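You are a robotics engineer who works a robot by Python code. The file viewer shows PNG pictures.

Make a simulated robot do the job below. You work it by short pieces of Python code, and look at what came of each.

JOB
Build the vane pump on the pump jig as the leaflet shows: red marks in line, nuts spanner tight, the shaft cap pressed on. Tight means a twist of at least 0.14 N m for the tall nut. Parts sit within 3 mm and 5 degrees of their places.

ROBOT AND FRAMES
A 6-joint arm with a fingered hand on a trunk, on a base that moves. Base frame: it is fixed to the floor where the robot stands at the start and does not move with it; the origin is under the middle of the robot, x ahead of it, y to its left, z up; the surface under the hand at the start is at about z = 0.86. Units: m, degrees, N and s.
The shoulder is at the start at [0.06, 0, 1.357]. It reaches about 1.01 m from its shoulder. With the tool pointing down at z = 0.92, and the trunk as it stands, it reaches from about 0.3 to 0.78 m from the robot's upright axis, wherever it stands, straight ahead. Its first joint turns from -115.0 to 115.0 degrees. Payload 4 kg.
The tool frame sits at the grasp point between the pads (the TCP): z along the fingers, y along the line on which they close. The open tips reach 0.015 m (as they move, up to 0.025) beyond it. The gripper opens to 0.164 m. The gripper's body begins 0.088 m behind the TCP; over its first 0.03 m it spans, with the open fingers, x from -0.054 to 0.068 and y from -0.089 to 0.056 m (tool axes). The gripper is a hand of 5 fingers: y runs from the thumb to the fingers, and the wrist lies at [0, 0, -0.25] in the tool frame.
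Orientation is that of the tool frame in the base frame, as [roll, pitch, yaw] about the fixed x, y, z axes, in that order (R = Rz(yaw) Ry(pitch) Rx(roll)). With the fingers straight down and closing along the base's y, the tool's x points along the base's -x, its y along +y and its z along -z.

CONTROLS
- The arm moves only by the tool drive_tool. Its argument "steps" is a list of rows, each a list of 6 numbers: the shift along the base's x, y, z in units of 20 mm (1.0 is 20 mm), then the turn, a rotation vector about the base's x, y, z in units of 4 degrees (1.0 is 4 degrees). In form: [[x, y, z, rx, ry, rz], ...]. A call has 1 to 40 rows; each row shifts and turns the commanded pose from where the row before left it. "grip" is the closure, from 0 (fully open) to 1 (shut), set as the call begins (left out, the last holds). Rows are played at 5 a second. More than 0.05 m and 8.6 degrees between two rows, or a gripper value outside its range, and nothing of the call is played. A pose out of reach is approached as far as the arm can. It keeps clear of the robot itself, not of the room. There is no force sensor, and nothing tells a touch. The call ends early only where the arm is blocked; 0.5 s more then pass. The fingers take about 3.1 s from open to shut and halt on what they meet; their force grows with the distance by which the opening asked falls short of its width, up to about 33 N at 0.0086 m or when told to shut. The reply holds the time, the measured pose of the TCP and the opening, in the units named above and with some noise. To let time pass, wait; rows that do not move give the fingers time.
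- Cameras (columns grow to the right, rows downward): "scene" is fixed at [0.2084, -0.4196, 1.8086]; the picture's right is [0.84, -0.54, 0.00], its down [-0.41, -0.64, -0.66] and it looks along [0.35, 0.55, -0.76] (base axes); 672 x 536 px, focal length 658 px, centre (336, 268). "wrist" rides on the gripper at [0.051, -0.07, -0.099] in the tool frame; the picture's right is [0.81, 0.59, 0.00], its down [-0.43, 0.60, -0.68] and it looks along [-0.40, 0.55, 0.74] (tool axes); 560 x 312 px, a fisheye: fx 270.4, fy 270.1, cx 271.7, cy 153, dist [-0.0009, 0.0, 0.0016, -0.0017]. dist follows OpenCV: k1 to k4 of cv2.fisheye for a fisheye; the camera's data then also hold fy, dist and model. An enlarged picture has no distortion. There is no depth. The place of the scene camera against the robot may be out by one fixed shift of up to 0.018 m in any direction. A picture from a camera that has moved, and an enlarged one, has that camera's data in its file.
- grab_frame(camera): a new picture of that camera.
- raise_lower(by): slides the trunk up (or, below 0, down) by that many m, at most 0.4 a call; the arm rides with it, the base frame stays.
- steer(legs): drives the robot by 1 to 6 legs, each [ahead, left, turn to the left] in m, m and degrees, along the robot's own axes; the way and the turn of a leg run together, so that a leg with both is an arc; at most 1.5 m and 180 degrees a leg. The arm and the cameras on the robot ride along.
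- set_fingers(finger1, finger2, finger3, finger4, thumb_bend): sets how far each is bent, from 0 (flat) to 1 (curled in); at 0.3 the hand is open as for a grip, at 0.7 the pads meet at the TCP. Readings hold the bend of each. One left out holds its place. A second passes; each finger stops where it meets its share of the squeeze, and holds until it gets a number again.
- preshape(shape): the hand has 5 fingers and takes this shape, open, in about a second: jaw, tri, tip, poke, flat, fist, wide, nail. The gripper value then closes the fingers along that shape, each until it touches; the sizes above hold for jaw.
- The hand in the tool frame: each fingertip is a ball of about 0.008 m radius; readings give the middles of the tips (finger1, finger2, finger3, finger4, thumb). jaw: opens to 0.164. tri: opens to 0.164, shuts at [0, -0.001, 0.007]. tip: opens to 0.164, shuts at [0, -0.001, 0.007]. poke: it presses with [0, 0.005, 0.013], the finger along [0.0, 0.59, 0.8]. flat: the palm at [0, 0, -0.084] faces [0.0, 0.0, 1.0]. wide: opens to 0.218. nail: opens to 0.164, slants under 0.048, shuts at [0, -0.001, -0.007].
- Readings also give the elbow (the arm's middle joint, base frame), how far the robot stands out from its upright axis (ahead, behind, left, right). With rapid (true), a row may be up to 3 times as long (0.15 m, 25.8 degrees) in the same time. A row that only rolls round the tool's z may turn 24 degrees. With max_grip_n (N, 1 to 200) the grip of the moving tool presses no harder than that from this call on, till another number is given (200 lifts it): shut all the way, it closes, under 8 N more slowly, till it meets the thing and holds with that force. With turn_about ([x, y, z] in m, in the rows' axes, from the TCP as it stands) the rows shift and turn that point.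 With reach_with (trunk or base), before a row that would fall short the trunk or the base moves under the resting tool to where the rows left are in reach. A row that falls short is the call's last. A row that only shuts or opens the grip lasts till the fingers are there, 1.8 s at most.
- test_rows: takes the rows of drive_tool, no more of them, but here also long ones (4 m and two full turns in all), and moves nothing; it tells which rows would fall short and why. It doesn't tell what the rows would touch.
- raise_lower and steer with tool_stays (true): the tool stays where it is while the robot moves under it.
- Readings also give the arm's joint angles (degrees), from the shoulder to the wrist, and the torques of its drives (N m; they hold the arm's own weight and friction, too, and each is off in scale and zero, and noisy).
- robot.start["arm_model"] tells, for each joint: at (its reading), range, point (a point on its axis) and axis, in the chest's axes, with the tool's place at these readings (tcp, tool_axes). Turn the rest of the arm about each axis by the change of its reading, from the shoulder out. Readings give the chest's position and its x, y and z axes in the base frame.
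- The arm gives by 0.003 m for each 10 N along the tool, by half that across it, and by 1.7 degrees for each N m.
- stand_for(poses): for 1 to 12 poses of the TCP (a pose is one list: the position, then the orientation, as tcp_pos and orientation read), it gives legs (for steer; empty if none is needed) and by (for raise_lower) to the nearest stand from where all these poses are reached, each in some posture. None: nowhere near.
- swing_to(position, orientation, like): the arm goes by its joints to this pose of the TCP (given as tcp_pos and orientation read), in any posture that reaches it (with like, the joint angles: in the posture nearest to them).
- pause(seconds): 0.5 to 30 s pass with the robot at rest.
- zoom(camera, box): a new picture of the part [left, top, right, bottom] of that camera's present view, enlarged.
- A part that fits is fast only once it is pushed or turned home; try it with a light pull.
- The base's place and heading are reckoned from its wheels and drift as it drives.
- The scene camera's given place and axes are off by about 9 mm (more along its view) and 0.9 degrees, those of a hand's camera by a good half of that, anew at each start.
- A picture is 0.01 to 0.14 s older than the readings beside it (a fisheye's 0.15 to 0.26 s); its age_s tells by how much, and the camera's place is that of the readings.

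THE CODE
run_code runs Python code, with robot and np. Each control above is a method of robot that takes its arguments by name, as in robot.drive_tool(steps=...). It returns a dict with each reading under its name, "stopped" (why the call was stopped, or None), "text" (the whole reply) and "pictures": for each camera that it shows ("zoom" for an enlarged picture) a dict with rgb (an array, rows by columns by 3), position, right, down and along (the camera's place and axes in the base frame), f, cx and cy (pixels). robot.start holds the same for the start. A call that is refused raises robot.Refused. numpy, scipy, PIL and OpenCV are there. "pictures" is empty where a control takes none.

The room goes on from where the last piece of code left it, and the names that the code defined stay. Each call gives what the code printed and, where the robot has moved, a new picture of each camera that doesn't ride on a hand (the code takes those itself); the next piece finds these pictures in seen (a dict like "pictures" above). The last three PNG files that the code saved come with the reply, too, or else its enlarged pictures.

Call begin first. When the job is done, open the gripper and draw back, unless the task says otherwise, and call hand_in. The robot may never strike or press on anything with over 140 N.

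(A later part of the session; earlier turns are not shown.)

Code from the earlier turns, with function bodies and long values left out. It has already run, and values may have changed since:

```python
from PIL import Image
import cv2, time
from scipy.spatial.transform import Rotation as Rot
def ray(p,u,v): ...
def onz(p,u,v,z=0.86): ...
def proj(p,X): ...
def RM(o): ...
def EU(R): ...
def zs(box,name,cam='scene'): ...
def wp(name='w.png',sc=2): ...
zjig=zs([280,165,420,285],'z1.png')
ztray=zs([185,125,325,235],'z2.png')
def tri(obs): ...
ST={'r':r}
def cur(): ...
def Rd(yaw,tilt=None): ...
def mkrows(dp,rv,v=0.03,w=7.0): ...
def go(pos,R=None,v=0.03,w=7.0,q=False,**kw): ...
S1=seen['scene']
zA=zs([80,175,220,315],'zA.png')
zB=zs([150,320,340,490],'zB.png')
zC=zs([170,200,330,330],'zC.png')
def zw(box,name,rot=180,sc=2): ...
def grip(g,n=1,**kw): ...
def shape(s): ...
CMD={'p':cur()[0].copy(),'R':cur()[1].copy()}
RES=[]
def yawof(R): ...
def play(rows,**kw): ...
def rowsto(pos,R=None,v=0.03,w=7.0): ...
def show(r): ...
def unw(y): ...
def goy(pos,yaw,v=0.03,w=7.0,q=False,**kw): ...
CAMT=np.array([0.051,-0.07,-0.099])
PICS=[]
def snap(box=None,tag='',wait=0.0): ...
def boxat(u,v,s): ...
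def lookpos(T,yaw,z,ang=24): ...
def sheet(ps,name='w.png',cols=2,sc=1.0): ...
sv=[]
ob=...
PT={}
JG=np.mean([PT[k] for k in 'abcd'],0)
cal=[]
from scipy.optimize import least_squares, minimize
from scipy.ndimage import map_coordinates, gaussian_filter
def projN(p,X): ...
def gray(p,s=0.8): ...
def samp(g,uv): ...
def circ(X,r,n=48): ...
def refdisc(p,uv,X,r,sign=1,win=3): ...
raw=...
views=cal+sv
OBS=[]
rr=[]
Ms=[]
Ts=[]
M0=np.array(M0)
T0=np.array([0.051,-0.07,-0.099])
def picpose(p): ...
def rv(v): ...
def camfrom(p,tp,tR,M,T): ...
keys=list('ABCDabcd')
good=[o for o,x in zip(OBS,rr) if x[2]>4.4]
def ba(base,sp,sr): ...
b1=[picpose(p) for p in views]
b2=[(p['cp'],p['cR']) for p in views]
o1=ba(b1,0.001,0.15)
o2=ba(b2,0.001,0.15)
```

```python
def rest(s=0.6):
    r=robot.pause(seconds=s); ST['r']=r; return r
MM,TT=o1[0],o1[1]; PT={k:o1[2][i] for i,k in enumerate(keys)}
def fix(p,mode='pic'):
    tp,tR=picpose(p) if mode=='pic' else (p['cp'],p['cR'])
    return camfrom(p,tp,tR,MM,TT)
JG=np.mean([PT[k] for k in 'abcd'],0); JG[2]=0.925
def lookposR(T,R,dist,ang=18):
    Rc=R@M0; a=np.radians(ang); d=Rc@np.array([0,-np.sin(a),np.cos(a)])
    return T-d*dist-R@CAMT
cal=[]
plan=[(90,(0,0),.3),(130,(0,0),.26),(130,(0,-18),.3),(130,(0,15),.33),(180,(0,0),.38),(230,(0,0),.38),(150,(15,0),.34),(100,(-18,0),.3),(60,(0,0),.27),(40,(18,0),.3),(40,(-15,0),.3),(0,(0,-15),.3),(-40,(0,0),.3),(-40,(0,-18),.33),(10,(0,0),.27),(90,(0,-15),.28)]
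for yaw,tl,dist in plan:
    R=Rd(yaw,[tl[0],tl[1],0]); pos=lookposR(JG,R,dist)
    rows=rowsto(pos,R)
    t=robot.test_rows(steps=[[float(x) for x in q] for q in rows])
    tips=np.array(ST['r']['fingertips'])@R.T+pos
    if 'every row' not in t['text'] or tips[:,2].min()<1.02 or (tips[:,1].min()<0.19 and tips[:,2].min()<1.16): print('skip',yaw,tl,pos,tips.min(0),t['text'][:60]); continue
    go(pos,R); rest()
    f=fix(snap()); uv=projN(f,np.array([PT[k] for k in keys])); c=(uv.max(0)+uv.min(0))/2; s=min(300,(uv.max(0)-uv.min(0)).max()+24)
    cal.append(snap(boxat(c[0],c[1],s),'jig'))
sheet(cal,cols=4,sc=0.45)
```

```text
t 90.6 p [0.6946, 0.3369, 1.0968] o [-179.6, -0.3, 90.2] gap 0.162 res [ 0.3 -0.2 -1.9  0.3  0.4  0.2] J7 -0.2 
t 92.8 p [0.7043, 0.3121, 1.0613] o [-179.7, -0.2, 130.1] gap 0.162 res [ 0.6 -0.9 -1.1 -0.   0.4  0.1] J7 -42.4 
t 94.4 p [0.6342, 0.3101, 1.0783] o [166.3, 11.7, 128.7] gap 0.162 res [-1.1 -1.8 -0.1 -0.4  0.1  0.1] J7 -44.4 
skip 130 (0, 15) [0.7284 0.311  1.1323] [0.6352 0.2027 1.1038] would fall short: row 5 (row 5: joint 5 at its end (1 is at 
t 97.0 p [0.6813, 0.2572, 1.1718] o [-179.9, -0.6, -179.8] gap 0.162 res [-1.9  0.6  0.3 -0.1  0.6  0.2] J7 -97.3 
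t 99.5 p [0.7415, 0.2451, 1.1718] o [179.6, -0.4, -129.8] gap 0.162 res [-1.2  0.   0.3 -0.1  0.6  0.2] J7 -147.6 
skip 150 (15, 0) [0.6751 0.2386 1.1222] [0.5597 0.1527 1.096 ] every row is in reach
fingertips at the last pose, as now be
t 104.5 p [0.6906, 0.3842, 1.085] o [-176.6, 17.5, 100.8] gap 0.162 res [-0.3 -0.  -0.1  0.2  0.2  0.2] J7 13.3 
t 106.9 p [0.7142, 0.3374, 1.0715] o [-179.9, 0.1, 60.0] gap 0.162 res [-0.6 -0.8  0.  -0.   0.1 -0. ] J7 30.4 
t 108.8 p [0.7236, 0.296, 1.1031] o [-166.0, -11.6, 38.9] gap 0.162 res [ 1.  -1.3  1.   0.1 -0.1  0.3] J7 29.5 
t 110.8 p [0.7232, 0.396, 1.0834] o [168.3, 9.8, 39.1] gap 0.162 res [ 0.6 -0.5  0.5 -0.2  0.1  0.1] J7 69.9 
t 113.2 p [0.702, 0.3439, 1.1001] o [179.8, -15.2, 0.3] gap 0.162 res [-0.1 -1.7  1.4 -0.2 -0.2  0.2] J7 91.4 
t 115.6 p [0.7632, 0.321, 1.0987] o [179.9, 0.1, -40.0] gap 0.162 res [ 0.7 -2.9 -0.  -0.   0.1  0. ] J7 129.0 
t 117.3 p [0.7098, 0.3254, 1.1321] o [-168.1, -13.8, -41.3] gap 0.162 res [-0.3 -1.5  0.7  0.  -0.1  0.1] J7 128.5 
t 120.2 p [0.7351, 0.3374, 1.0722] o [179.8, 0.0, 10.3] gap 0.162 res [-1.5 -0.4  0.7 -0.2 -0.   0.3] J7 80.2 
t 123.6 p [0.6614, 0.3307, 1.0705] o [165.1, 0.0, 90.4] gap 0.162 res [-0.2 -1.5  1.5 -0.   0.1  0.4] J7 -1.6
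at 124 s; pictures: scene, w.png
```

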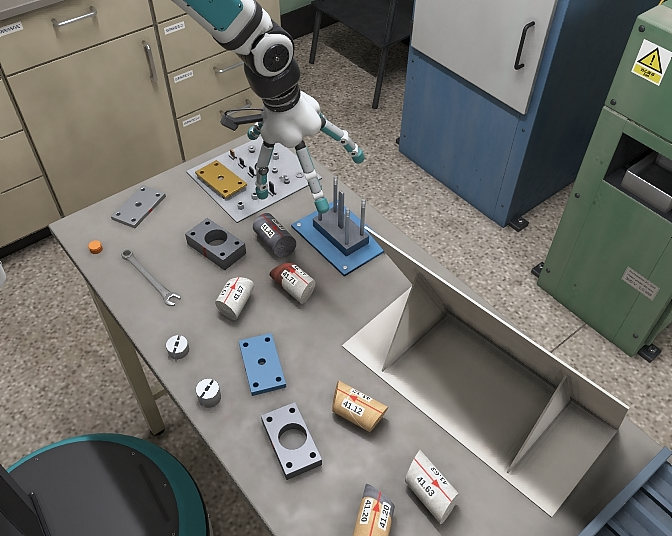

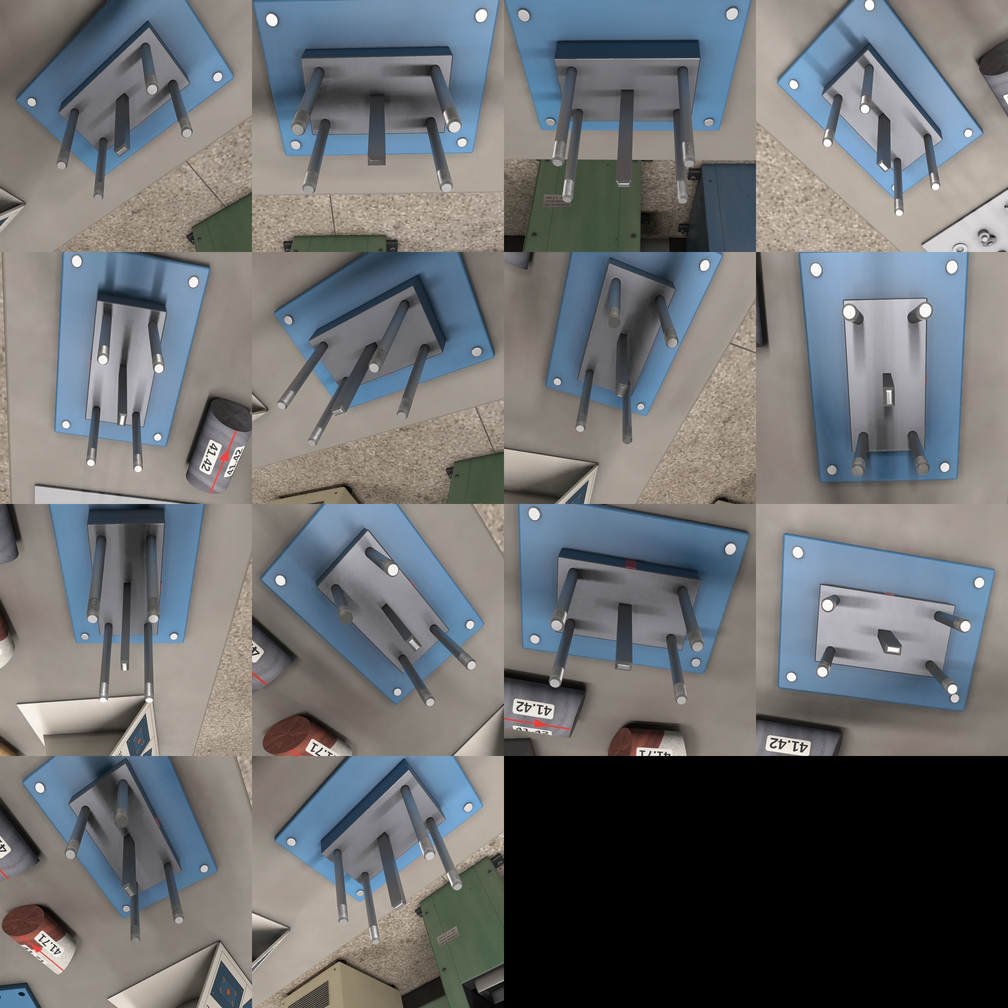

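```python
def finddots(p,pts,rads,win=24):
    c=fix(p); g=gray(p,1.5); E=[];N=[]
    for X,r in zip(pts,rads):
        e=projN(c,circ(X,r,16)); n=e-e.mean(0); n/=np.linalg.norm(n,axis=1)[:,None]; E.append(e);N.append(n)
    E=np.vstack(E);N=np.vstack(N)
    sh=np.array([(a,b) for a in range(-win,win+1) for b in range(-win,win+1)],float)
    q=E[None]+sh[:,None]; d=samp(g,q-N*2)-samp(g,q+N*2); s=(np.sign(d)*np.sqrt(abs(d))).mean(1); b=sh[s.argmax()]
    out=[]
    for X,r in zip(pts,rads):
        uv=projN(c,X)[0]+b
        if uv.min()<12 or uv.max()>548: out.append(None); continue
        u2,r2,s2=refdisc(p,uv,X,r,win=4)
        out.append(u2 if s2>4.4 and abs(r2/r-1)<0.07 else None)
    return out,b
views=cal; good=[]
for i,p in enumerate(views):
    o,b=finddots(p,[PT[k] for k in keys],[0.0041]*4+[0.0031]*4); print(i,b,[k for k,x in zip(keys,o) if x is not None])
    good+=[[i,k,x] for k,x in zip(keys,o) if x is not None]
b1=[picpose(p) for p in views]; b2=[(p['cp'],p['cR']) for p in views]
o1=ba(b1,0.0008,0.12); o2=ba(b2,0.0008,0.12)
print(o1[2]); print(o2[2])
print(np.c_[o1[3][:,:3]*1000,np.degrees(o1[3][:,3:]),o2[3][:,:3]*1000,np.degrees(o2[3][:,3:])].round(2))
```

```text
0 [-4. -1.] ['B', 'C', 'a', 'b', 'c', 'd']
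1 [-5.  3.] ['A', 'B', 'C', 'D', 'a', 'b', 'c', 'd']
2 [-4.  2.] ['A', 'B', 'C', 'D', 'a', 'b', 'c', 'd']
3 [-1.  1.] ['A', 'D', 'a', 'b', 'c', 'd']
4 [2. 4.] ['A', 'B', 'C', 'D', 'a', 'b', 'c', 'd']
5 [3. 1.] ['B', 'C', 'a', 'b', 'c', 'd']
6 [-3.  2.] ['B', 'C', 'D', 'b', 'c']
7 [2. 4.] ['A', 'B', 'C', 'D', 'a', 'b']
8 [ 0. -1.] ['C', 'D', 'a', 'b', 'c', 'd']
9 [-4.  4.] ['A', 'C', 'D', 'b', 'c', 'd']
10 [1. 0.] ['A', 'B', 'C', 'D', 'a', 'b', 'c', 'd']
11 [ 0. -1.] ['A', 'B', 'C', 'D', 'a', 'b', 'c', 'd']
12 [-3.  1.] ['A', 'C', 'D', 'a', 'd']
13 [-2. -1.] ['B', 'C', 'D', 'a', 'b', 'd']
rms px 0.07248865569942596 mount rot [ 0.1764 -0.0695  0.3422] T [ 0.0502 -0.0646 -0.0973] sd [0.0481 0.0457 0.1645] [0.6261 0.7361 2.0998] e [-0.452  -0.5097  0.    ]
dev mm [0.5901 0.4102 0.5647] deg [0.031  0.0525 0.0376]
rms px 0.08282540285062019 mount rot [ 0.1446  0.063  -0.1415] T [ 0.0494 -0.0645 -0.0959] sd [0.0482 0.0457 0.1643] [0.6186 0.7397 2.0996] e [-0.4713 -0.5131  0.    ]
dev mm [0.5427 0.4643 0.6703] deg [0.1267 0.0932 0.088 ]
[[0.6712 0.3836 0.8702]
 [0.7673 0.3916 0.8702]
 [0.6835 0.2374 0.8702]
 [0.7795 0.2454 0.8702]
 [0.7029 0.3539 0.9818]
 [0.7409 0.3571 0.9818]
 [0.7098 0.2718 0.9818]
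 [0.7478 0.2751 0.9818]]
[[0.6724 0.3844 0.8686]
 [0.7684 0.393  0.8689]
 [0.6856 0.2383 0.8684]
 [0.7816 0.2469 0.8686]
 [0.7041 0.3548 0.9803]
 [0.7421 0.3583 0.9803]
 [0.7115 0.2728 0.9801]
 [0.7495 0.2762 0.9802]]
[[ 0.63  0.35  0.75  0.02 -0.06  0.01 -0.64 -0.05 -1.32  0.08  0.05 -0.02]
 [-0.46  0.59 -0.48 -0.02 -0.01  0.01  0.49 -0.3  -0.46 -0.02  0.08 -0.04]
 [-0.35  0.6  -0.81  0.07 -0.03 -0.03 -0.25 -0.52 -1.25 -0.24 -0.12 -0.09]
 [ 0.28  0.12  0.22 -0.02  0.07  0.07 -0.74  0.6  -0.66 -0.01  0.13 -0.06]
 [ 0.75 -0.7  -0.09 -0.03 -0.05  0.04 -0.04  0.87  0.34  0.1   0.14 -0.1 ]
 [-0.54 -0.74  0.38  0.    0.06 -0.07  0.2   0.37  0.66  0.09  0.04  0.15]
 [ 0.23  0.27 -0.4   0.02 -0.02  0.   -0.31 -0.08  0.13 -0.12 -0.03 -0.06]
 [-0.73  0.01 -0.01 -0.04  0.07 -0.07  1.    0.21  0.26 -0.04 -0.04  0.05]
 [-0.39 -0.27  0.43 -0.03  0.07 -0.01  0.3  -0.38  0.79 -0.05  0.03 -0.08]
 [ 0.66 -0.31 -0.76  0.02 -0.07  0.    0.   -0.7   0.22 -0.12 -0.1   0.19]
 [ 0.05  0.4   1.09  0.01  0.07  0.01  0.91 -0.39  0.5   0.06  0.12 -0.03]
 [-1.18 -0.12 -0.75 -0.03  0.01  0.03  0.15  0.45  0.87  0.29 -0.15 -0.01]
 [ 0.72  0.02  0.37  0.02 -0.04  0.02 -0.85  0.39  0.04 -0.11 -0.1  -0.02]
 [ 0.34 -0.22  0.05 -0.04 -0.04 -0.04 -0.22 -0.46 -0.1   0.09  0.02  0.11]]
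at 124 s; pictures: none, as the robot has not moved
```

```python
allp=[p for p in PICS if p['tag']=='jig'][13:]
dp=np.mean([picpose(p)[0]-p['cp'] for p in allp],0); dR=Rot.from_matrix(np.array([p['cR'].T@picpose(p)[1] for p in allp])).mean().as_matrix()
print(dp,np.degrees(Rot.from_matrix(dR).as_rotvec()),np.mean(RES,0))
dp=(dp+np.mean(RES,0)[:3]/1000)/2
CMD['p']=CMD['p']+dp; CMD['R']=CMD['R']@dR
for p in PICS: p['cp']=p['cp']+dp; p['cR']=p['cR']@dR
for p in PICS: p['cx']-=0.5; p['cy']-=0.5
_snap=snap
def snap(*a,**k):
    p=_snap(*a,**k); p['cx']-=0.5; p['cy']-=0.5; return p
def Rz(a): return rv([0,0,np.radians(a)])
def basepose(p):
    tp,tR=picpose(p); return (tp+p['cp'])/2,tR
b1=[basepose(p) for p in views]
def jm(h): return np.array([[-.048,.073,-h],[.048,.073,-h],[-.048,-.073,-h],[.048,-.073,-h],[-.019,.041,0],[.019,.041,0],[-.019,-.041,0],[.019,-.041,0]])
def f(x):
    M=rv(x[:3])@M0; T=T0+x[3:6]; P=jm(x[10])@Rz(np.degrees(x[9])).T+x[6:9]; D=x[11:].reshape(-1,6)
    cams=[camfrom(p,b[0]+d[:3],rv(d[3:])@b[1],M,T) for p,b,d in zip(views,b1,D)]
    res=[(projN(cams[i],P[keys.index(k)])[0]-uv)/0.1 for i,k,uv in good]
    return np.r_[np.ravel(res),(D[:,:3]/0.0005).ravel(),(D[:,3:]/np.radians(0.06)).ravel()]
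o=least_squares(f,np.r_[np.zeros(6),.7253,.3145,.98,.084,.111,np.zeros(6*len(views))],x_scale=1e-3)
sd=np.sqrt(np.diag(np.linalg.inv(o.jac.T@o.jac))); x=o.x
print(0.1*np.sqrt(np.mean(o.fun[:2*len(good)]**2)),np.degrees(x[:3]),T0+x[3:6],x[6:9],np.degrees(x[9]),x[10]); print(sd[:11]*1000)
D=x[11:].reshape(-1,6); print(D[:,:3].std(0)*1000,np.degrees(D[:,3:].std(0)))
MM=rv(x[:3])@M0; TT=T0+x[3:6]; JC=x[6:9].copy(); JA=np.degrees(x[9]); JH=x[10]
PT={k:v for k,v in zip(keys,jm(JH)@Rz(JA).T+JC)}
calc=[camfrom(p,b[0]+d[:3],rv(d[3:])@b[1],MM,TT) for p,b,d in zip(views,b1,D)]
def fix(p):
    tp,tR=basepose(p); return camfrom(p,tp,tR,MM,TT)
# survey the tray
go([0.62,0.45,1.15],Rd(90))
TR=np.array([0.66,0.60,0.87]); tv=[]
for yaw in [130,200,60,-40]:
    pos=lookposR(TR,Rd(yaw),0.33,16); goy(pos,yaw); rest()
    f_=fix(snap()); u,v=proj(f_,TR); tv.append(fix(snap(boxat(u,v,200),'tray')))
sheet(tv,cols=2)
```

```text
[-0.0009 -0.0009  0.0001] [-0.006   0.0911 -0.1546] [-0.3687 -1.0941  0.0762 -0.0427  0.1366  0.1666]
0.07557734803256666 [ 0.1636 -0.0855  0.3111] [ 0.0499 -0.0639 -0.0954] [0.7256 0.3143 0.9809] 4.838712931422181 0.11096661339855447
[0.2953 0.2915 1.3291 0.1947 0.1803 0.7175 0.1582 0.1471 0.7141 1.3262 0.0279]
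[0.2658 0.2571 0.4549] [0.0322 0.0561 0.0451]
t 125.7 p [0.6189, 0.4502, 1.149] o [-179.9, -0.1, 90.2] gap 0.162 res [-1.1  0.2 -1.   0.1  0.1  0.2] J7 11.2 
t 127.5 p [0.5998, 0.5954, 1.0685] o [179.9, 0.0, 130.2] gap 0.162 res [ 0.9 -0.3  2.5  0.1 -0.1  0.2] J7 -14.6 
t 130.5 p [0.6425, 0.5411, 1.0663] o [-179.9, -0.5, -160.1] gap 0.162 res [-0.7 -0.1  0.3 -0.3  0.4 -0.1] J7 -90.5 
t 135.7 p [0.6365, 0.656, 1.0669] o [-179.8, -0.1, 59.9] gap 0.162 res [ 1.4  0.1  0.9  0.2  0.1 -0.1] J7 58.9 
t 139.9 p [0.719, 0.6139, 1.0663] o [-180.0, -0.1, -40.1] gap 0.162 res [-0.4 -0.9  0.3 -0.1 -0.1 -0.1] J7 153.1
at 140 s; pictures: scene, w.png
```

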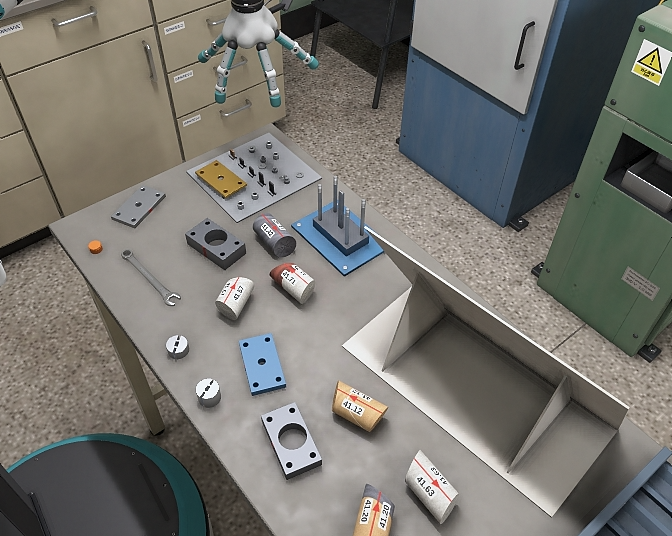

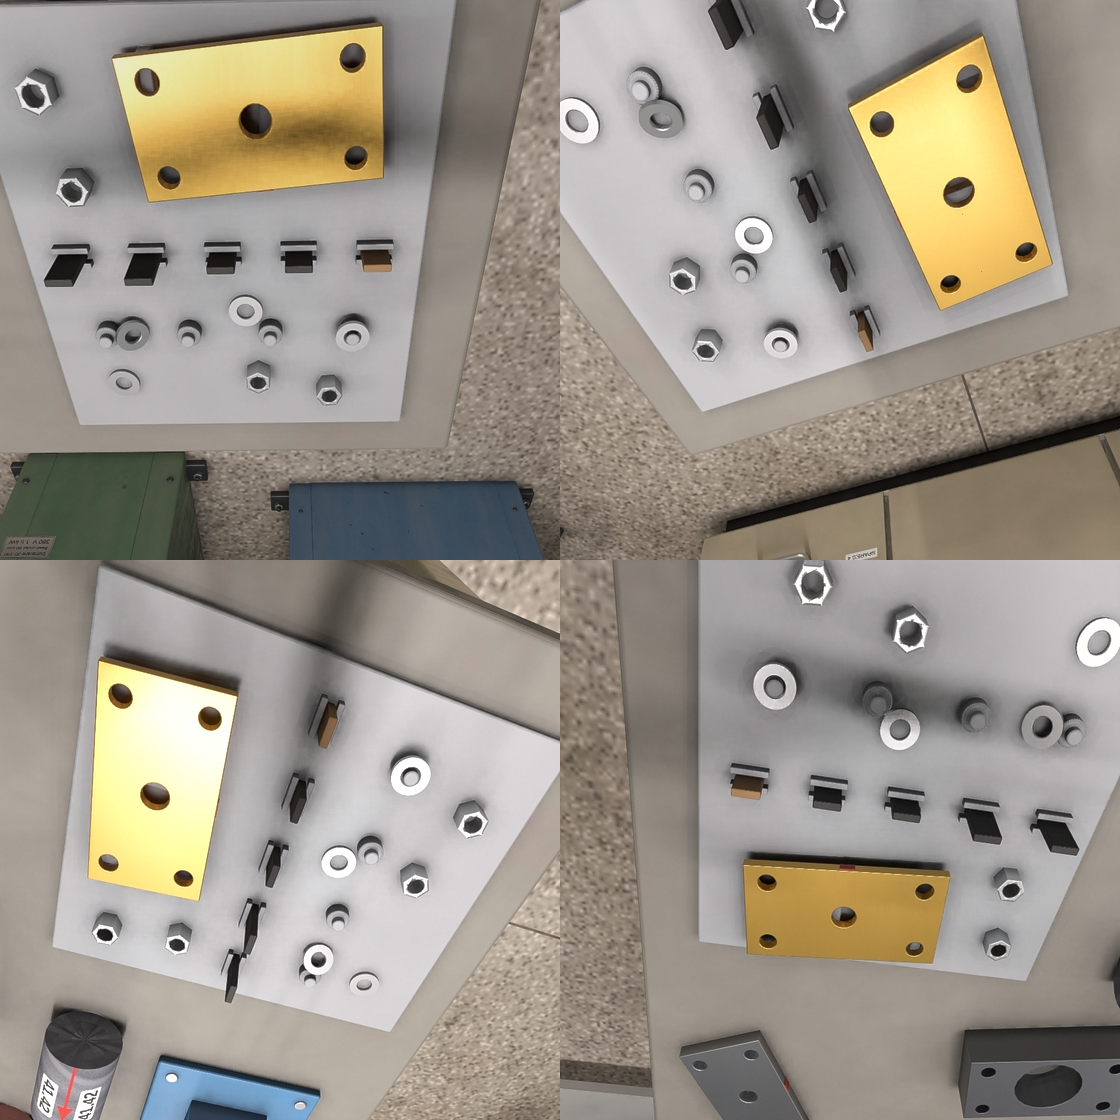

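```python
def colim(p,s=0.8):
    if 'col' not in p: p['col']=np.stack([gaussian_filter(p['rgb'][...,c].astype(np.float32),s) for c in range(3)])
    return p['col']
def seg(a,b,n=14,m=0.06):
    t=np.linspace(m,1-m,n)[:,None]; a=np.array(a,float);b=np.array(b,float); d=(b-a)/np.linalg.norm(b-a)
    return a+(b-a)*t,np.tile(d,(n,1))
def cir(c,r,n=24,a0=0,a1=360):
    t=np.radians(np.linspace(a0,a1,n,endpoint=(a1-a0)<360)); return np.array(c,float)+r*np.c_[np.cos(t),np.sin(t),0*t],np.c_[-np.sin(t),np.cos(t),0*t]
def poly(pts,n=14,m=0.06): return [seg(pts[i],pts[(i+1)%len(pts)],n,m) for i in range(len(pts))]
def rect(w,l,z=0,c=(0,0),n=14,m=0.06): return poly([(c[0]+sx*w/2,c[1]+sy*l/2,z) for sx,sy in[(1,1),(-1,1),(-1,-1),(1,-1)]],n,m)
def cat(L): return np.vstack([a for a,b in L]),np.vstack([b for a,b in L])
def xf(m,R,t): return m[0]@R.T+t,m[1]@R.T
def edgesearch(c,P,Tn,win,thr=4):
    uv=projN(c,P); t=projN(c,P+Tn*1e-4)-uv; t/=np.linalg.norm(t,axis=1)[:,None]+1e-12; n=np.c_[-t[:,1],t[:,0]]
    s=np.arange(-win-0.5,win+0.51,0.25); C=colim(c); G=0
    for ch in C:
        g=0
        for o in(-1,0,1):
            q=uv[:,None]+n[:,None]*s[None,:,None]+t[:,None]*o
            g=g+samp(ch,q+n[:,None]*0.5)-samp(ch,q-n[:,None]*0.5)
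        G=G+(g/3)**2
    G=np.sqrt(G/3); loc=np.zeros_like(G,bool); loc[:,1:-1]=(G[:,1:-1]>=G[:,:-2])&(G[:,1:-1]>G[:,2:])
    W=np.where(loc,G*np.exp(-0.5*(s/(win*0.9))**2),0); k=np.clip(W.argmax(1),1,len(s)-2); i=np.arange(len(k))
    a,b,d=G[i,k-1],G[i,k],G[i,k+1]; off=s[k]+0.25*np.clip(0.5*(a-d)/(a-2*b+d-1e-9),-1,1)
    H,Wd=c['rgb'].shape[:2]
    ok=(W.max(1)>0)&(b>thr)&(uv[:,0]>3)&(uv[:,1]>3)&(uv[:,0]<Wd-4)&(uv[:,1]<H-4)
    if 'hand' not in c:
        im=c['rgb'].astype(int); m=((im[...,1]-im[...,0]>18)&(im[...,2]-im[...,0]>14)&(abs(im[...,1]-im[...,2])<16)).astype(np.uint8)
        c['hand']=cv2.dilate(cv2.morphologyEx(m,cv2.MORPH_OPEN,np.ones((5,5))),np.ones((7,7))).astype(np.float32)
    ok&=samp(c['hand'],uv)<0.5
    return uv+n*off[:,None],n,ok
def fit(cams,model,x0,sig,wins=(8,5,3,2,1.5),shift=0.0,thr=4,verbose=True):
    "model(x,cam)->(P,T); sig: prior sd (0 = fixed); shift: prior sd of each camera's position"
    x0=np.array(x0,float); sig=np.array(sig,float); fr=sig>0; nf=fr.sum(); y=np.zeros(nf+(3*len(cams) if shift else 0))
    def X(y): x=x0.copy(); x[fr]+=y[:nf]*sig[fr]; return x
    def cs(y): return [dict(c,position=c['position']+y[nf+3*i:nf+3*i+3]*shift) for i,c in enumerate(cams)] if shift else cams
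    for c in cams: colim(c); edgesearch(c,*model(x0,c),1)
    for w in wins:
        E=[edgesearch(c,*model(X(y),c),w,thr) for c in cs(y)]; sc=max(0.35,w/4)
        def f(y):
            r=np.concatenate([(((projN(c,model(X(y),c)[0])-e)*n).sum(1))[ok] for c,(e,n,ok) in zip(cs(y),E)])/sc
            return np.r_[np.sign(r)*np.sqrt(np.log1p(r*r)),y]
        o=least_squares(f,y,max_nfev=30); y=o.x
    r=np.concatenate([(((projN(c,model(X(y),c)[0])-e)*n).sum(1))[ok] for c,(e,n,ok) in zip(cs(y),E)])
    sd=np.zeros(len(x0)); sd[fr]=np.sqrt(np.diag(np.linalg.inv(o.jac.T@o.jac)))[:nf]*sig[fr]
    info=dict(n=len(r),tot=sum(len(e[2]) for e in E),med=np.median(abs(r)),inl=np.mean(abs(r)<0.7),sd=sd,cams=cs(y))
    if verbose: print('fit',np.round(X(y),4),'n %d/%d med %.2f inl %.2f'%(info['n'],info['tot'],info['med'],info['inl']))
    return X(y),info
def over(c,P,col=(255,0,255),im=None,r=1):
    im=c['rgb'].copy() if im is None else im
    for u,v in projN(c,P):
        if abs(u)<3000 and abs(v)<3000: cv2.circle(im,(int(round(u*8)),int(round(v*8))),int(r*8),col,-1,cv2.LINE_AA,3)
    return im
def platem(w,l,rh,rc,cc=(0,0),outline=True):
    L=[cir((sx*.019,sy*.041,0),rh) for sx in(1,-1) for sy in(1,-1)]+[cir((cc[0],cc[1],0),rc,36)]
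    return cat(L+(rect(w,l) if outline else []))
X,e=tri([(tv[0],256,120),(tv[1],958-560,191),(tv[2],155,795-560),(tv[3],843-560,916-560)]); print(X,e)
a=onz(tv[0],147,82,X[2]);b=onz(tv[0],352,57,X[2]); ang=np.degrees(np.arctan2(*(b-a)[[1,0]]))-90; print(ang,np.linalg.norm(b-a))
def mod(x,c): return xf(platem(*x[4:8],x[8:10]),Rz(x[3]),x[:3])
xb,inf=fit(tv,mod,[*X,ang,.058,.104,.005,.0065,0,0],[.003,.003,.003,3,.005,.005,.001,.001,.001,.001],shift=0.0005,wins=(10,8,5,3,2,1.5))
sheet([over(c,mod(xb,c)[0]) for c in inf['cams'][:2]])
```

```text
[0.6018 0.585  0.8773] [0.0005, 0.0002, 0.0004, 0.0001]
10.156419591505454 0.08204083580658734
fit [ 0.6021  0.5848  0.8788  9.8453  0.0571  0.1053  0.005   0.0069 -0.      0.    ] n 752/752 med 0.18 inl 0.97
at 140 s; pictures: w.png
```

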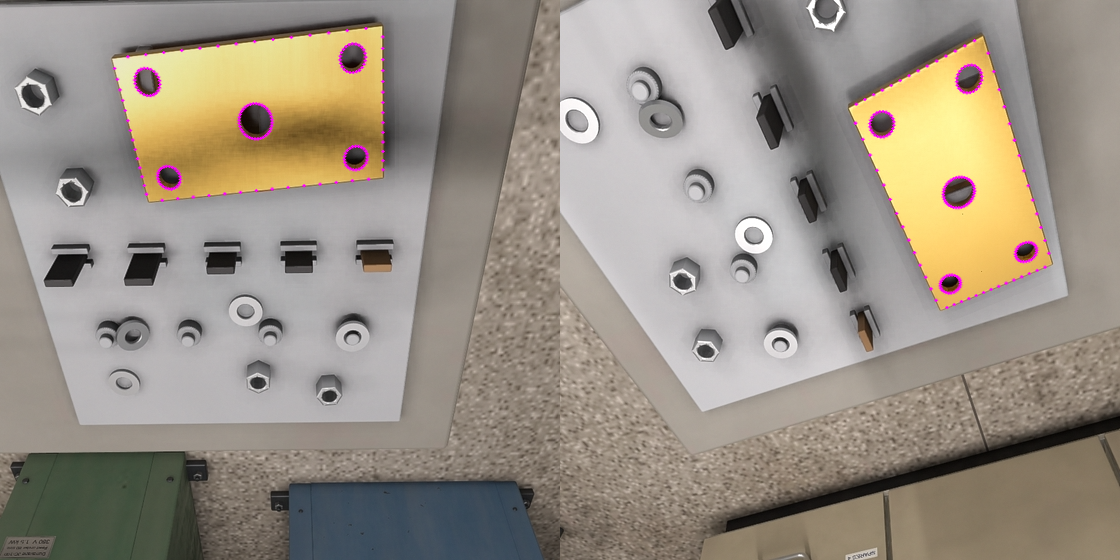

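```python
RJ=Rz(JA)
def mod(x,c): return xf(cat(rect(x[1],x[2],0,(x[3],x[4]))),RJ,np.array([JC[0],JC[1],x[0]]))
# block top from corners
def tile(i,u,v): return (calc[i],(u-252*(i%4))/0.45,(v-252*(i//4))/0.45)
X,e=tri([tile(1,303,57),tile(2,555,57),tile(11,817,666)]); print(X,e)
xk,inf=fit(calc,mod,[X[2],.057,.105,0,0],[.003,.002,.002,.001,.001],wins=(6,4,3,2,1.5))
def mods(x,c): return xf(cat(rect(x[4],x[5],0,n=5,m=0.15)),Rz(x[3]),x[:3])
X,e=tri([tile(11,893,650),tile(7,889,396),tile(9,414,644)]); print(X,e)
xs,inf=fit([calc[i] for i in(3,4,7,9,11)],mods,[*X,JA,.004,.008],[.001,.001,.002,5,.001,.001],wins=(3,2,1.5))
ims=[]
for i in (7,11,1):
    c=calc[i]; im=over(c,mod(xk,c)[0]); im=over(c,mods(xs,c)[0],im=im,r=0.5); u,v=proj(c,xs[:3]).astype(int); ims.append(cv2.resize(im[v-70:v+70,u-70:u+70],None,fx=4,fy=4,interpolation=cv2.INTER_CUBIC))
sheet(ims,cols=3,name='a.png')
pv={}
def view(T,yaw,dist=0.3,s=160,ang=16,tag='',q=True):
    pos=lookposR(np.array(T),Rd(yaw),dist,ang); goy(pos,yaw,q=q); rest()
    f_=fix(snap()); u,v=proj(f_,T); return fix(snap(boxat(u,v,s),tag))
pv['a1']=view([0.47,0.55,0.87],-40,0.36,230)
pv['a2']=view([0.36,0.50,0.87],30,0.36,260)
pv['a3']=view([0.46,0.52,0.87],130,0.36,230)
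pv['a4']=view([0.40,0.52,0.87],200,0.36,260)
sheet([pv[k] for k in('a1','a2','a3','a4')],cols=2)
```

```text
[0.6833 0.3002 0.9442] [0.0289, 0.0349, 0.061]
fit [ 0.9445  0.0581  0.1032 -0.0003 -0.0001] n 97/784 med 0.59 inl 0.55
[0.7256 0.3146 0.983 ] [0.0003, 0.0002, 0.0001]
fit [0.7257 0.3141 0.9824 5.0802 0.0025 0.0073] n 100/100 med 0.18 inl 0.95
at 153 s; pictures: scene, a.png, w.png
```

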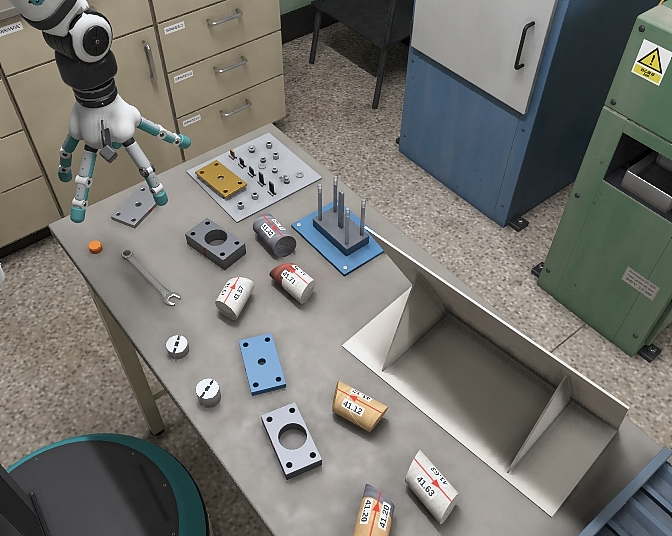

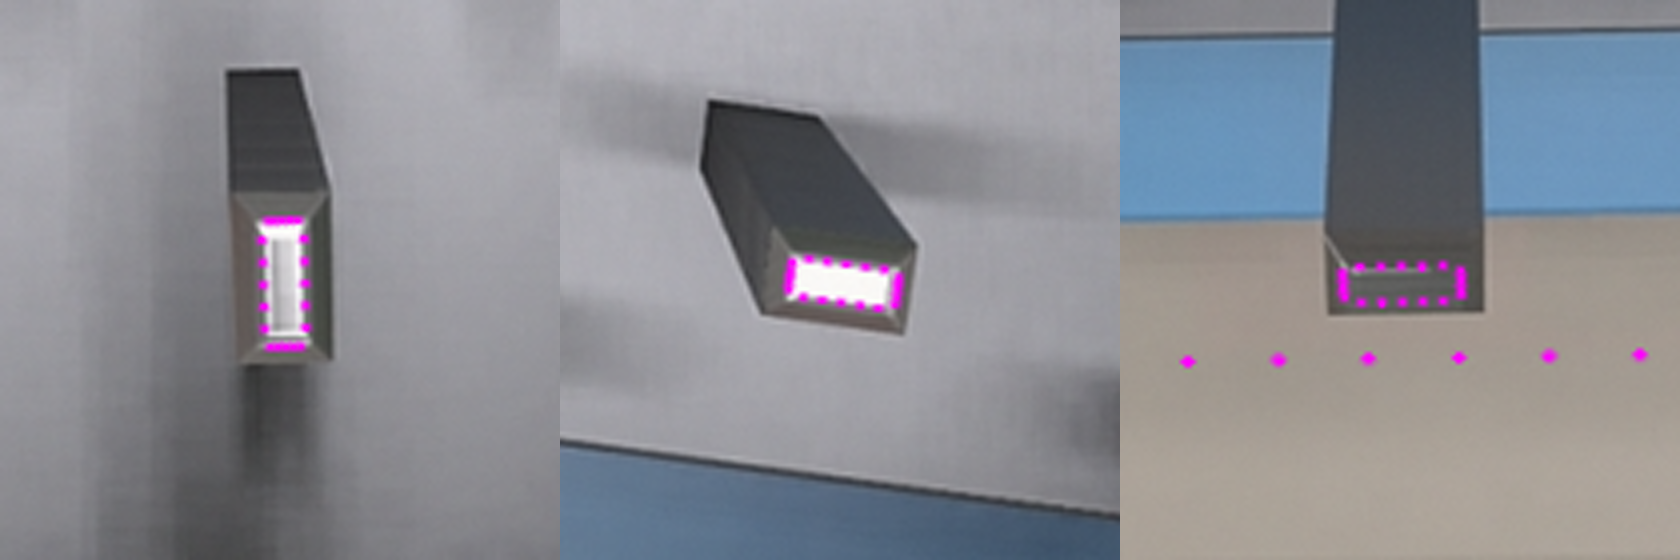

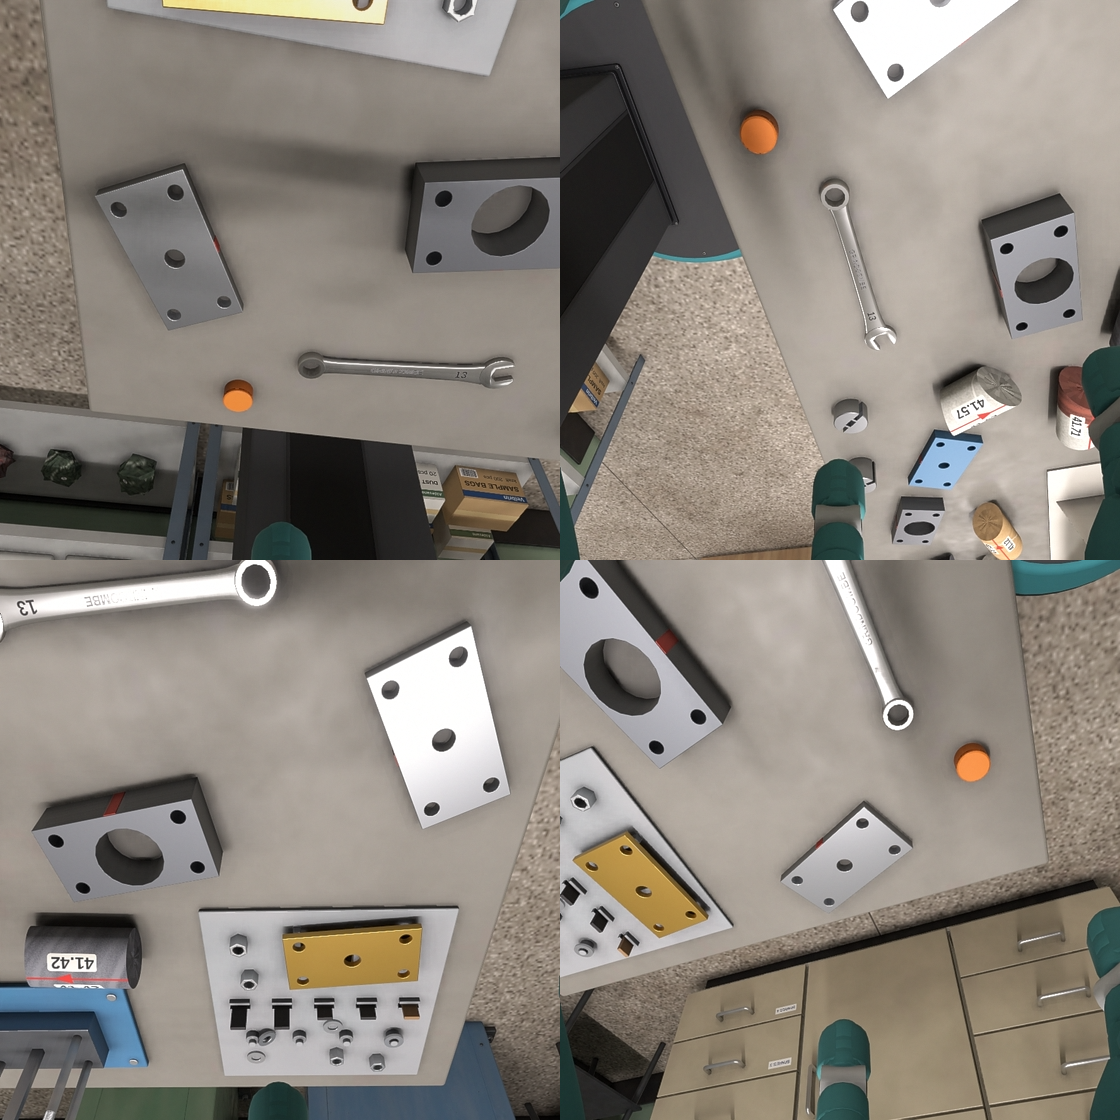

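```python
def score(cams,model,x):
    s=[]
    for c in cams:
        P,Tn=model(x,c); uv=projN(c,P); t=projN(c,P+Tn*1e-4)-uv; t/=np.linalg.norm(t,axis=1)[:,None]+1e-12; n=np.c_[-t[:,1],t[:,0]]
        C=colim(c); s.append(np.sqrt(np.sqrt(sum((samp(ch,uv+n)-samp(ch,uv-n))**2 for ch in C))).mean())
    return np.mean(s)
zz=np.arange(0.87,0.91,0.0005); ss=[score(calc,mod,[z,.057,.105,0,0]) for z in zz]; z0=zz[np.argmax(ss)]
xk,inf=fit(calc,mod,[z0,.057,.105,0,0],[.003,.002,.002,.001,.001],wins=(3,2,1.5))
def modb(x,c): return xf(cat(rect(x[1],x[2],0,(x[3],x[4]),m=0.1)),RJ,np.array([JC[0],JC[1],x[0]]))
xbp,inf=fit(calc,modb,[0.867,.116,.166,0,0],[.003,.004,.004,.001,.001],wins=(10,6,3,2,1.5))
goy([0.42,0.4,1.12],130,q=True)
pv['b1']=view([0.39,0.19,0.87],60,0.36,250)
pv['b2']=view([0.40,0.10,0.87],130,0.36,250)
pv['b3']=view([0.38,0.2,0.87],190,0.36,250)
pv['b4']=view([0.39,0.12,0.87],20,0.38,250)
sheet([pv[k] for k in('b1','b2','b3','b4')],cols=2)
```

```text
fit [ 0.8899  0.0564  0.1046 -0.     -0.0001] n 650/784 med 0.19 inl 0.87
fit [ 0.8679  0.1192  0.168   0.0001 -0.0005] n 590/784 med 0.22 inl 0.90
at 171 s; pictures: scene, w.png
```

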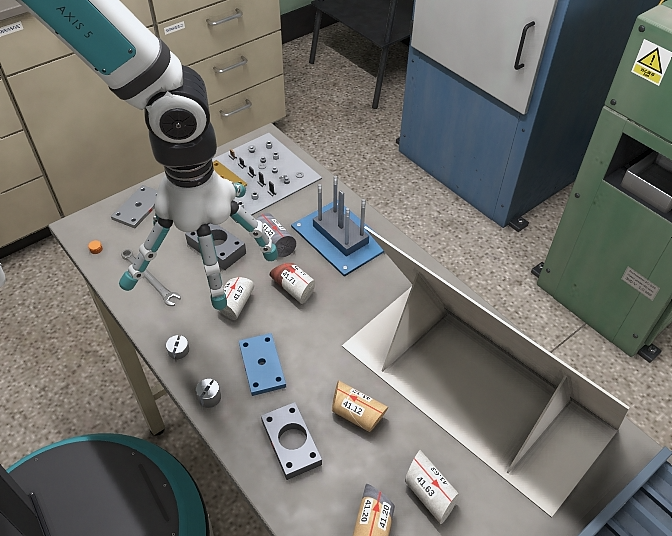

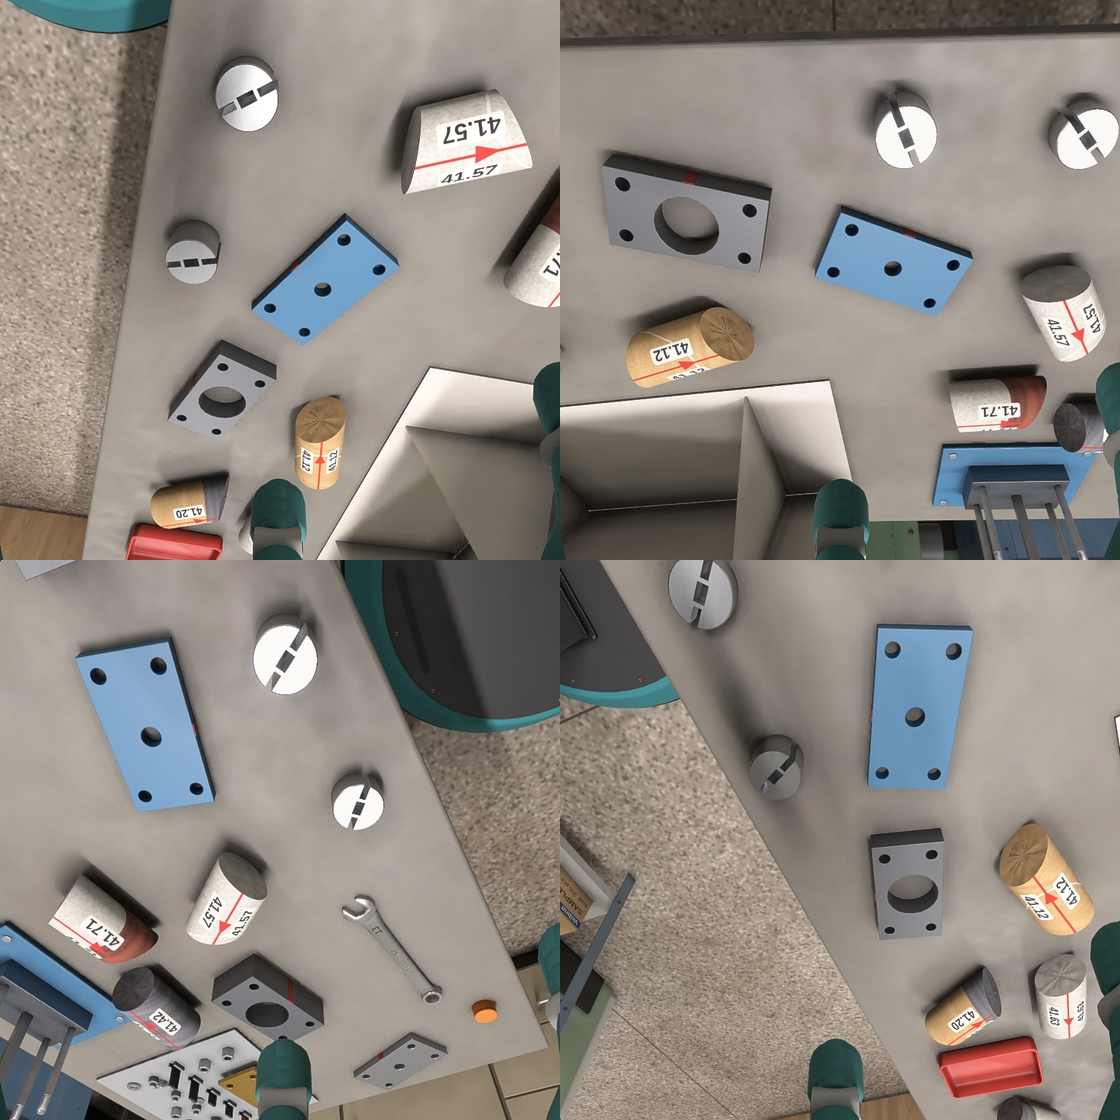

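```python
def T4(ks,i,u,v): return (pv[ks+str(i+1)],u-560*(i%2),v-560*(i//2))
PART={}
def fitplate(name,ks,cen,hh,rc,idx):
    X,e=tri([T4(ks,*c) for c in cen]); a=onz(*T4(ks,*hh[0]),X[2]); b=onz(*T4(ks,*hh[1]),X[2])
    ang=np.degrees(np.arctan2(*(b-a)[[1,0]]))-90; ctr=(onz(*T4(ks,*hh[0]),X[2])+onz(*T4(ks,*hh[2]),X[2]))/2
    print(name,X,e,ang,np.linalg.norm(b-a))
    def mod(x,c): return xf(platem(*x[4:8],x[8:10]),Rz(x[3]),x[:3])
    x,inf=fit([pv[ks+str(i+1)] for i in idx],mod,[*ctr,ang,.057,.105,.005,rc,0,0],[.003,.003,.003,3,.002,.002,.001,.002,.003,.001],shift=0.0005,wins=(10,8,5,3,2,1.5))
    PART[name]=x; return [over(c,mod(x,c)[0]) for c in inf['cams']]
# hh: two holes along a long side such that +x of the part is the red side; third: the hole diagonal to the first
ims=[]
ims+=fitplate('grey','a',[(0,174,258),(2,443,739),(3,845,865)],[(0,223,302),(0,175,192),(0,118,209)],.007,[0,2,3])[:1]
ims+=fitplate('ring1','a',[(1,1044,280),(2,129,857),(3,622,676)],[(2,177,817),(2,56,841),(2,83,888)],.0215,[0,1,2,3])[2:3]
ims+=fitplate('blue','b',[(0,322,289),(1,892,268),(2,150,737),(3,914,716)],[(1,950,265),(1,851,230),(1,833,272)],.007,[0,1,2,3])[1:2]
ims+=fitplate('ring2','b',[(0,222,401),(1,686,226),(3,912,893)],[(1,749,210),(1,623,184),(1,626,235)],.0215,[0,1,3])[1:2]
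def rotm(R,hw,hl,sw,s0):
    L=[cir((0,0,0),R,16,-75,75),cir((0,0,0),R,16,105,255)]+rect(hw,hl,n=4,m=0.2)
    for s in(1,-1):
        L+=[seg((sw/2,s*s0,0),(sw/2,s*R,0),4,.15),seg((-sw/2,s*s0,0),(-sw/2,s*R,0),4,.15),seg((-sw/2,s*s0,0),(sw/2,s*s0,0),2,.3)]
    return cat(L)
def modr(x,c): return xf(rotm(*x[4:9]),Rz(x[3]),x[:3])
for name,cen,hh,idx in [('rot1',[(0,192,263),(1,906,139),(2,285,661)],[(1,896,113),(1,915,165)],[0,1,2]),('rot2',[(0,247,100),(1,1084,141),(2,358,808)],[(0,222,111),(0,275,87)],[0,1,2])]:
    X,e=tri([T4('b',*c) for c in cen]); a=onz(*T4('b',*hh[0]),X[2]); b=onz(*T4('b',*hh[1]),X[2]); ang=np.degrees(np.arctan2(*(b-a)[[1,0]]))-90
    print(name,X,e,ang)
    x,inf=fit([pv['b'+str(i+1)] for i in idx],modr,[*X,ang,.018,.007,.0115,.0055,.008],[.002,.002,.002,5,.002,.001,.001,.001,.001],shift=0.0005,wins=(4,3,2,1.5)); PART[name]=x
    c=inf['cams'][1 if name=='rot1' else 0]; im=over(c,modr(x,c)[0],r=0.4); u,v=proj(c,x[:3]).astype(int); ims.append(cv2.resize(im[max(0,v-70):v+70,u-70:u+70],None,fx=4,fy=4,interpolation=cv2.INTER_CUBIC))
sheet(ims,cols=3,sc=0.7)
PART['brass']=xb
print('cap',tri([T4('a',0,237,398),T4('a',1,758,134),T4('a',3,973,765)]))
print('spanner ring',tri([T4('a',0,310,367),T4('a',1,834,196),T4('a',2,256,582),T4('a',3,898,714)]))
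print('spanner open',tri([T4('a',0,500,376),T4('a',1,881,339),T4('b',2,353,911)]))
print('table corner',tri([T4('a',0,88,408),T4('a',3,1046,862)]))
```

```text
grey [0.4268 0.614  0.8674] [0.001, 0.0006, 0.0006] -60.10557152096279 0.08274103662360018
fit [  0.4273   0.6135   0.8688 -59.7788   0.0575   0.1055   0.0048   0.0067  -0.       0.    ] n 558/564 med 0.15 inl 0.99
ring1 [0.5113 0.4222 0.8858] [0.0005, 0.0006, 0.0006] -163.9251784995384 0.08244352094041311
fit [   0.507     0.4225    0.8896 -164.0393    0.0575    0.1057    0.0046    0.022    -0.003    -0.0001] n 630/752 med 0.14 inl 0.98
blue [0.448  0.1406 0.8715] [0.0011, 0.0006, 0.0001, 0.001] -197.77904268197958 0.08039995741737986
fit [   0.4478    0.1408    0.8722 -197.3925    0.0575    0.1056    0.0047    0.0066    0.        0.    ] n 752/752 med 0.11 inl 1.00
ring2 [ 0.4184 -0.0074  0.8783] [0.0011, 0.0006, 0.001] -189.34276183326676 0.08169413214108205
fit [   0.4152   -0.0062    0.8804 -189.4249    0.0577    0.1056    0.0046    0.0219   -0.003    -0.    ] n 553/564 med 0.13 inl 0.98
rot1 [0.346  0.134  0.8911] [0.001, 0.0006, 0.0008] -61.69615484054862
fit [  0.3456   0.134    0.8909 -60.2987   0.0176   0.0064   0.0103   0.0046   0.0076] n 204/204 med 0.11 inl 0.99
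rot2 [0.3438 0.2454 0.8804] [0.0005, 0.0005, 0.0007] -43.6702315172551
fit [  0.3433   0.2462   0.8805 -40.7724   0.0177   0.0064   0.0104   0.0047   0.0076] n 199/204 med 0.08 inl 0.96
cap (array([0.3104, 0.5498, 0.8686]), [0.0009, 0.0005, 0.0009])
spanner ring (array([0.3551, 0.5   , 0.8658]), [0.0005, 0.0007, 0.0008, 0.0004])
spanner open (array([0.3834, 0.3514, 0.8652]), [0.0011, 0.002, 0.0026])
table corner (array([0.2554, 0.6715, 0.8548]), [0.0002, 0.0002])
at 171 s; pictures: w.png
```

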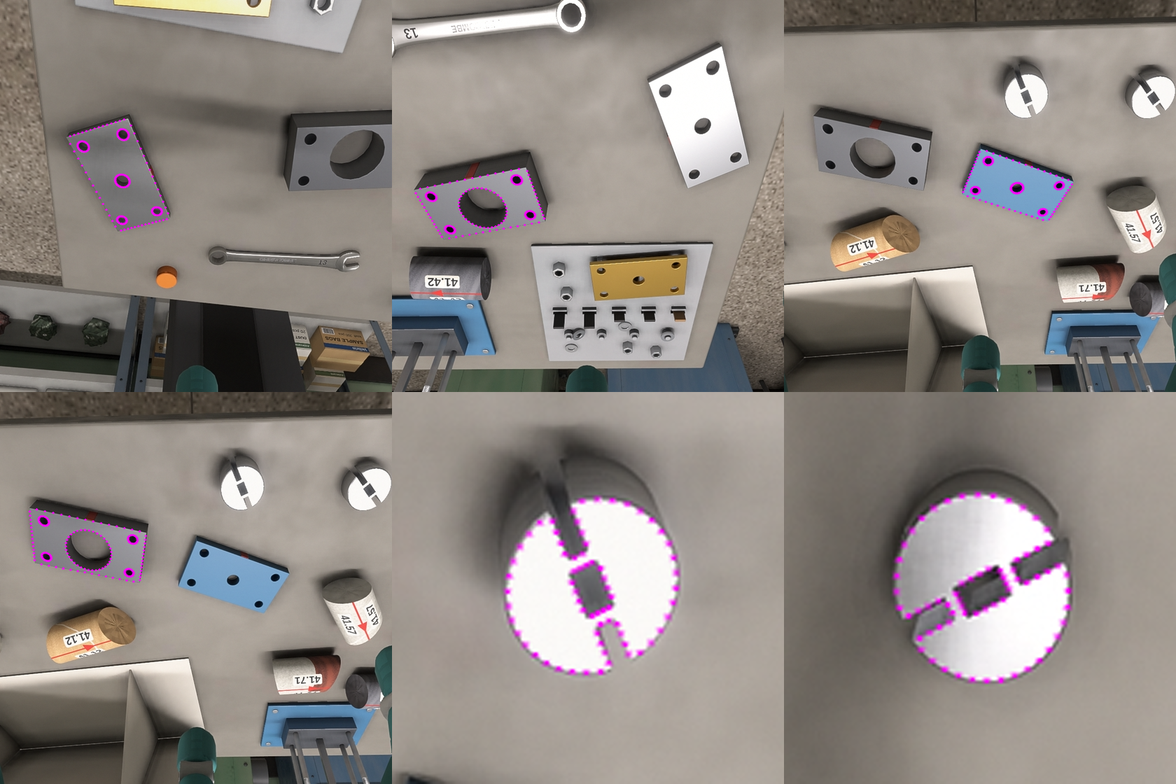

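```python
for z_ in (zA,zB,zC,zjig,ztray,S1): z_['cx']-=0.5; z_['cy']-=0.5
R0s=np.c_[S1['right'],S1['down'],S1['along']]; U,_,Vt=np.linalg.svd(R0s); R0s=U@Vt; P0s=np.array(S1['position'])
def scam(p,x):
    R=rv(x[:3])@R0s; return dict(p,position=P0s+x[3:6],right=R[:,0],down=R[:,1],along=R[:,2])
pts=[(zjig,201,90,PT['a']),(zjig,271,53,PT['b']),(zjig,324,198,PT['c']),(zjig,396,158,PT['d']),(zjig,108,265,PT['A']),(zjig,314,457,PT['C']),(ztray,172,256,PART['brass'][:3]),(zB,389,131,PART['blue'][:3]),(zB,121,75,PART['rot2'][:3]),(zB,217,216,PART['rot1'][:3]),(S1,138,204,PART['grey'][:3])]
o=least_squares(lambda x:np.r_[np.ravel([(projN(scam(p,x),X)[0]-[u,v]) for p,u,v,X in pts]),x[3:]/0.02],np.zeros(6)); SX=o.x; print(np.degrees(SX[:3]),SX[3:],o.fun.round(1))
def sc_zoom(X,s=100,name=None):
    c=scam(S1,SX); u,v=proj(c,X); w=s*672/536
    u=np.clip(u,w/2,672-w/2); v=np.clip(v,s/2,536-s/2)
    z=dict(robot.zoom(camera='scene',box=[int(u-w/2),int(v-s/2),int(u+w/2),int(v+s/2)])['pictures']['zoom']); z['cx']-=0.5; z['cy']-=0.5
    if name: Image.fromarray(z['rgb']).save(name)
    return scam(z,SX)
def ortho(c,z,x0,x1,y0,y1,res,grid=0.05):
    "picture: up = +x, left = +y"
    xs=np.arange(x1,x0,-res); ys=np.arange(y1,y0,-res); Xg,Yg=np.meshgrid(xs,ys,indexing='ij')
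    uv=projN(c,np.c_[Xg.ravel(),Yg.ravel(),np.full(Xg.size,z)]).reshape(len(xs),len(ys),2).astype(np.float32)
    im=cv2.remap(c['rgb'],uv[...,0],uv[...,1],cv2.INTER_CUBIC)
    if grid:
        o=im.copy()
        for x in np.arange(np.ceil(x0/grid)*grid,x1,grid):
            i=int(round((x1-x)/res)); cv2.line(o,(0,i),(im.shape[1],i),(255,255,0),1); cv2.putText(im,'%.3f'%x,(2,i-2),0,0.4,(255,0,0),1);cv2.putText(o,'%.3f'%x,(2,i-2),0,0.4,(255,0,0),1)
        for y in np.arange(np.ceil(y0/grid)*grid,y1,grid):
            j=int(round((y1-y)/res)); cv2.line(o,(j,0),(j,im.shape[0]),(255,255,0),1); cv2.putText(im,'%.3f'%y,(j+2,12),0,0.4,(255,0,0),1);cv2.putText(o,'%.3f'%y,(j+2,12),0,0.4,(255,0,0),1)
        im=cv2.addWeighted(im,0.65,o,0.35,0)
    return im
goy([0.45,0.62,1.25],90)
big=sc_zoom([0.52,0.33,0.87],400)
Image.fromarray(ortho(big,0.885,0.22,0.85,-0.15,0.75,0.0008)).save('map.png')
```

```text
[-0.4157 -0.3233 -1.3411] [-0.0003 -0.0038  0.0043] [-0.6  0.5  0.   0.1  0.6 -0.1  0.1 -0.2  0.1 -0.6  0.   0.3 -0.3  0.  -0.2  0.1  0.2  0.3 -0.2 -0.5  0.6  0.2 -0.  -0.2  0.2]
t 174.6 p [0.4496, 0.6175, 1.2516] o [-179.8, 0.1, 90.2] gap 0.162 res [-0.4 -2.5  1.6 -0.1  0.2  0.2] J7 35.7
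at 175 s; pictures: scene, map.png
```

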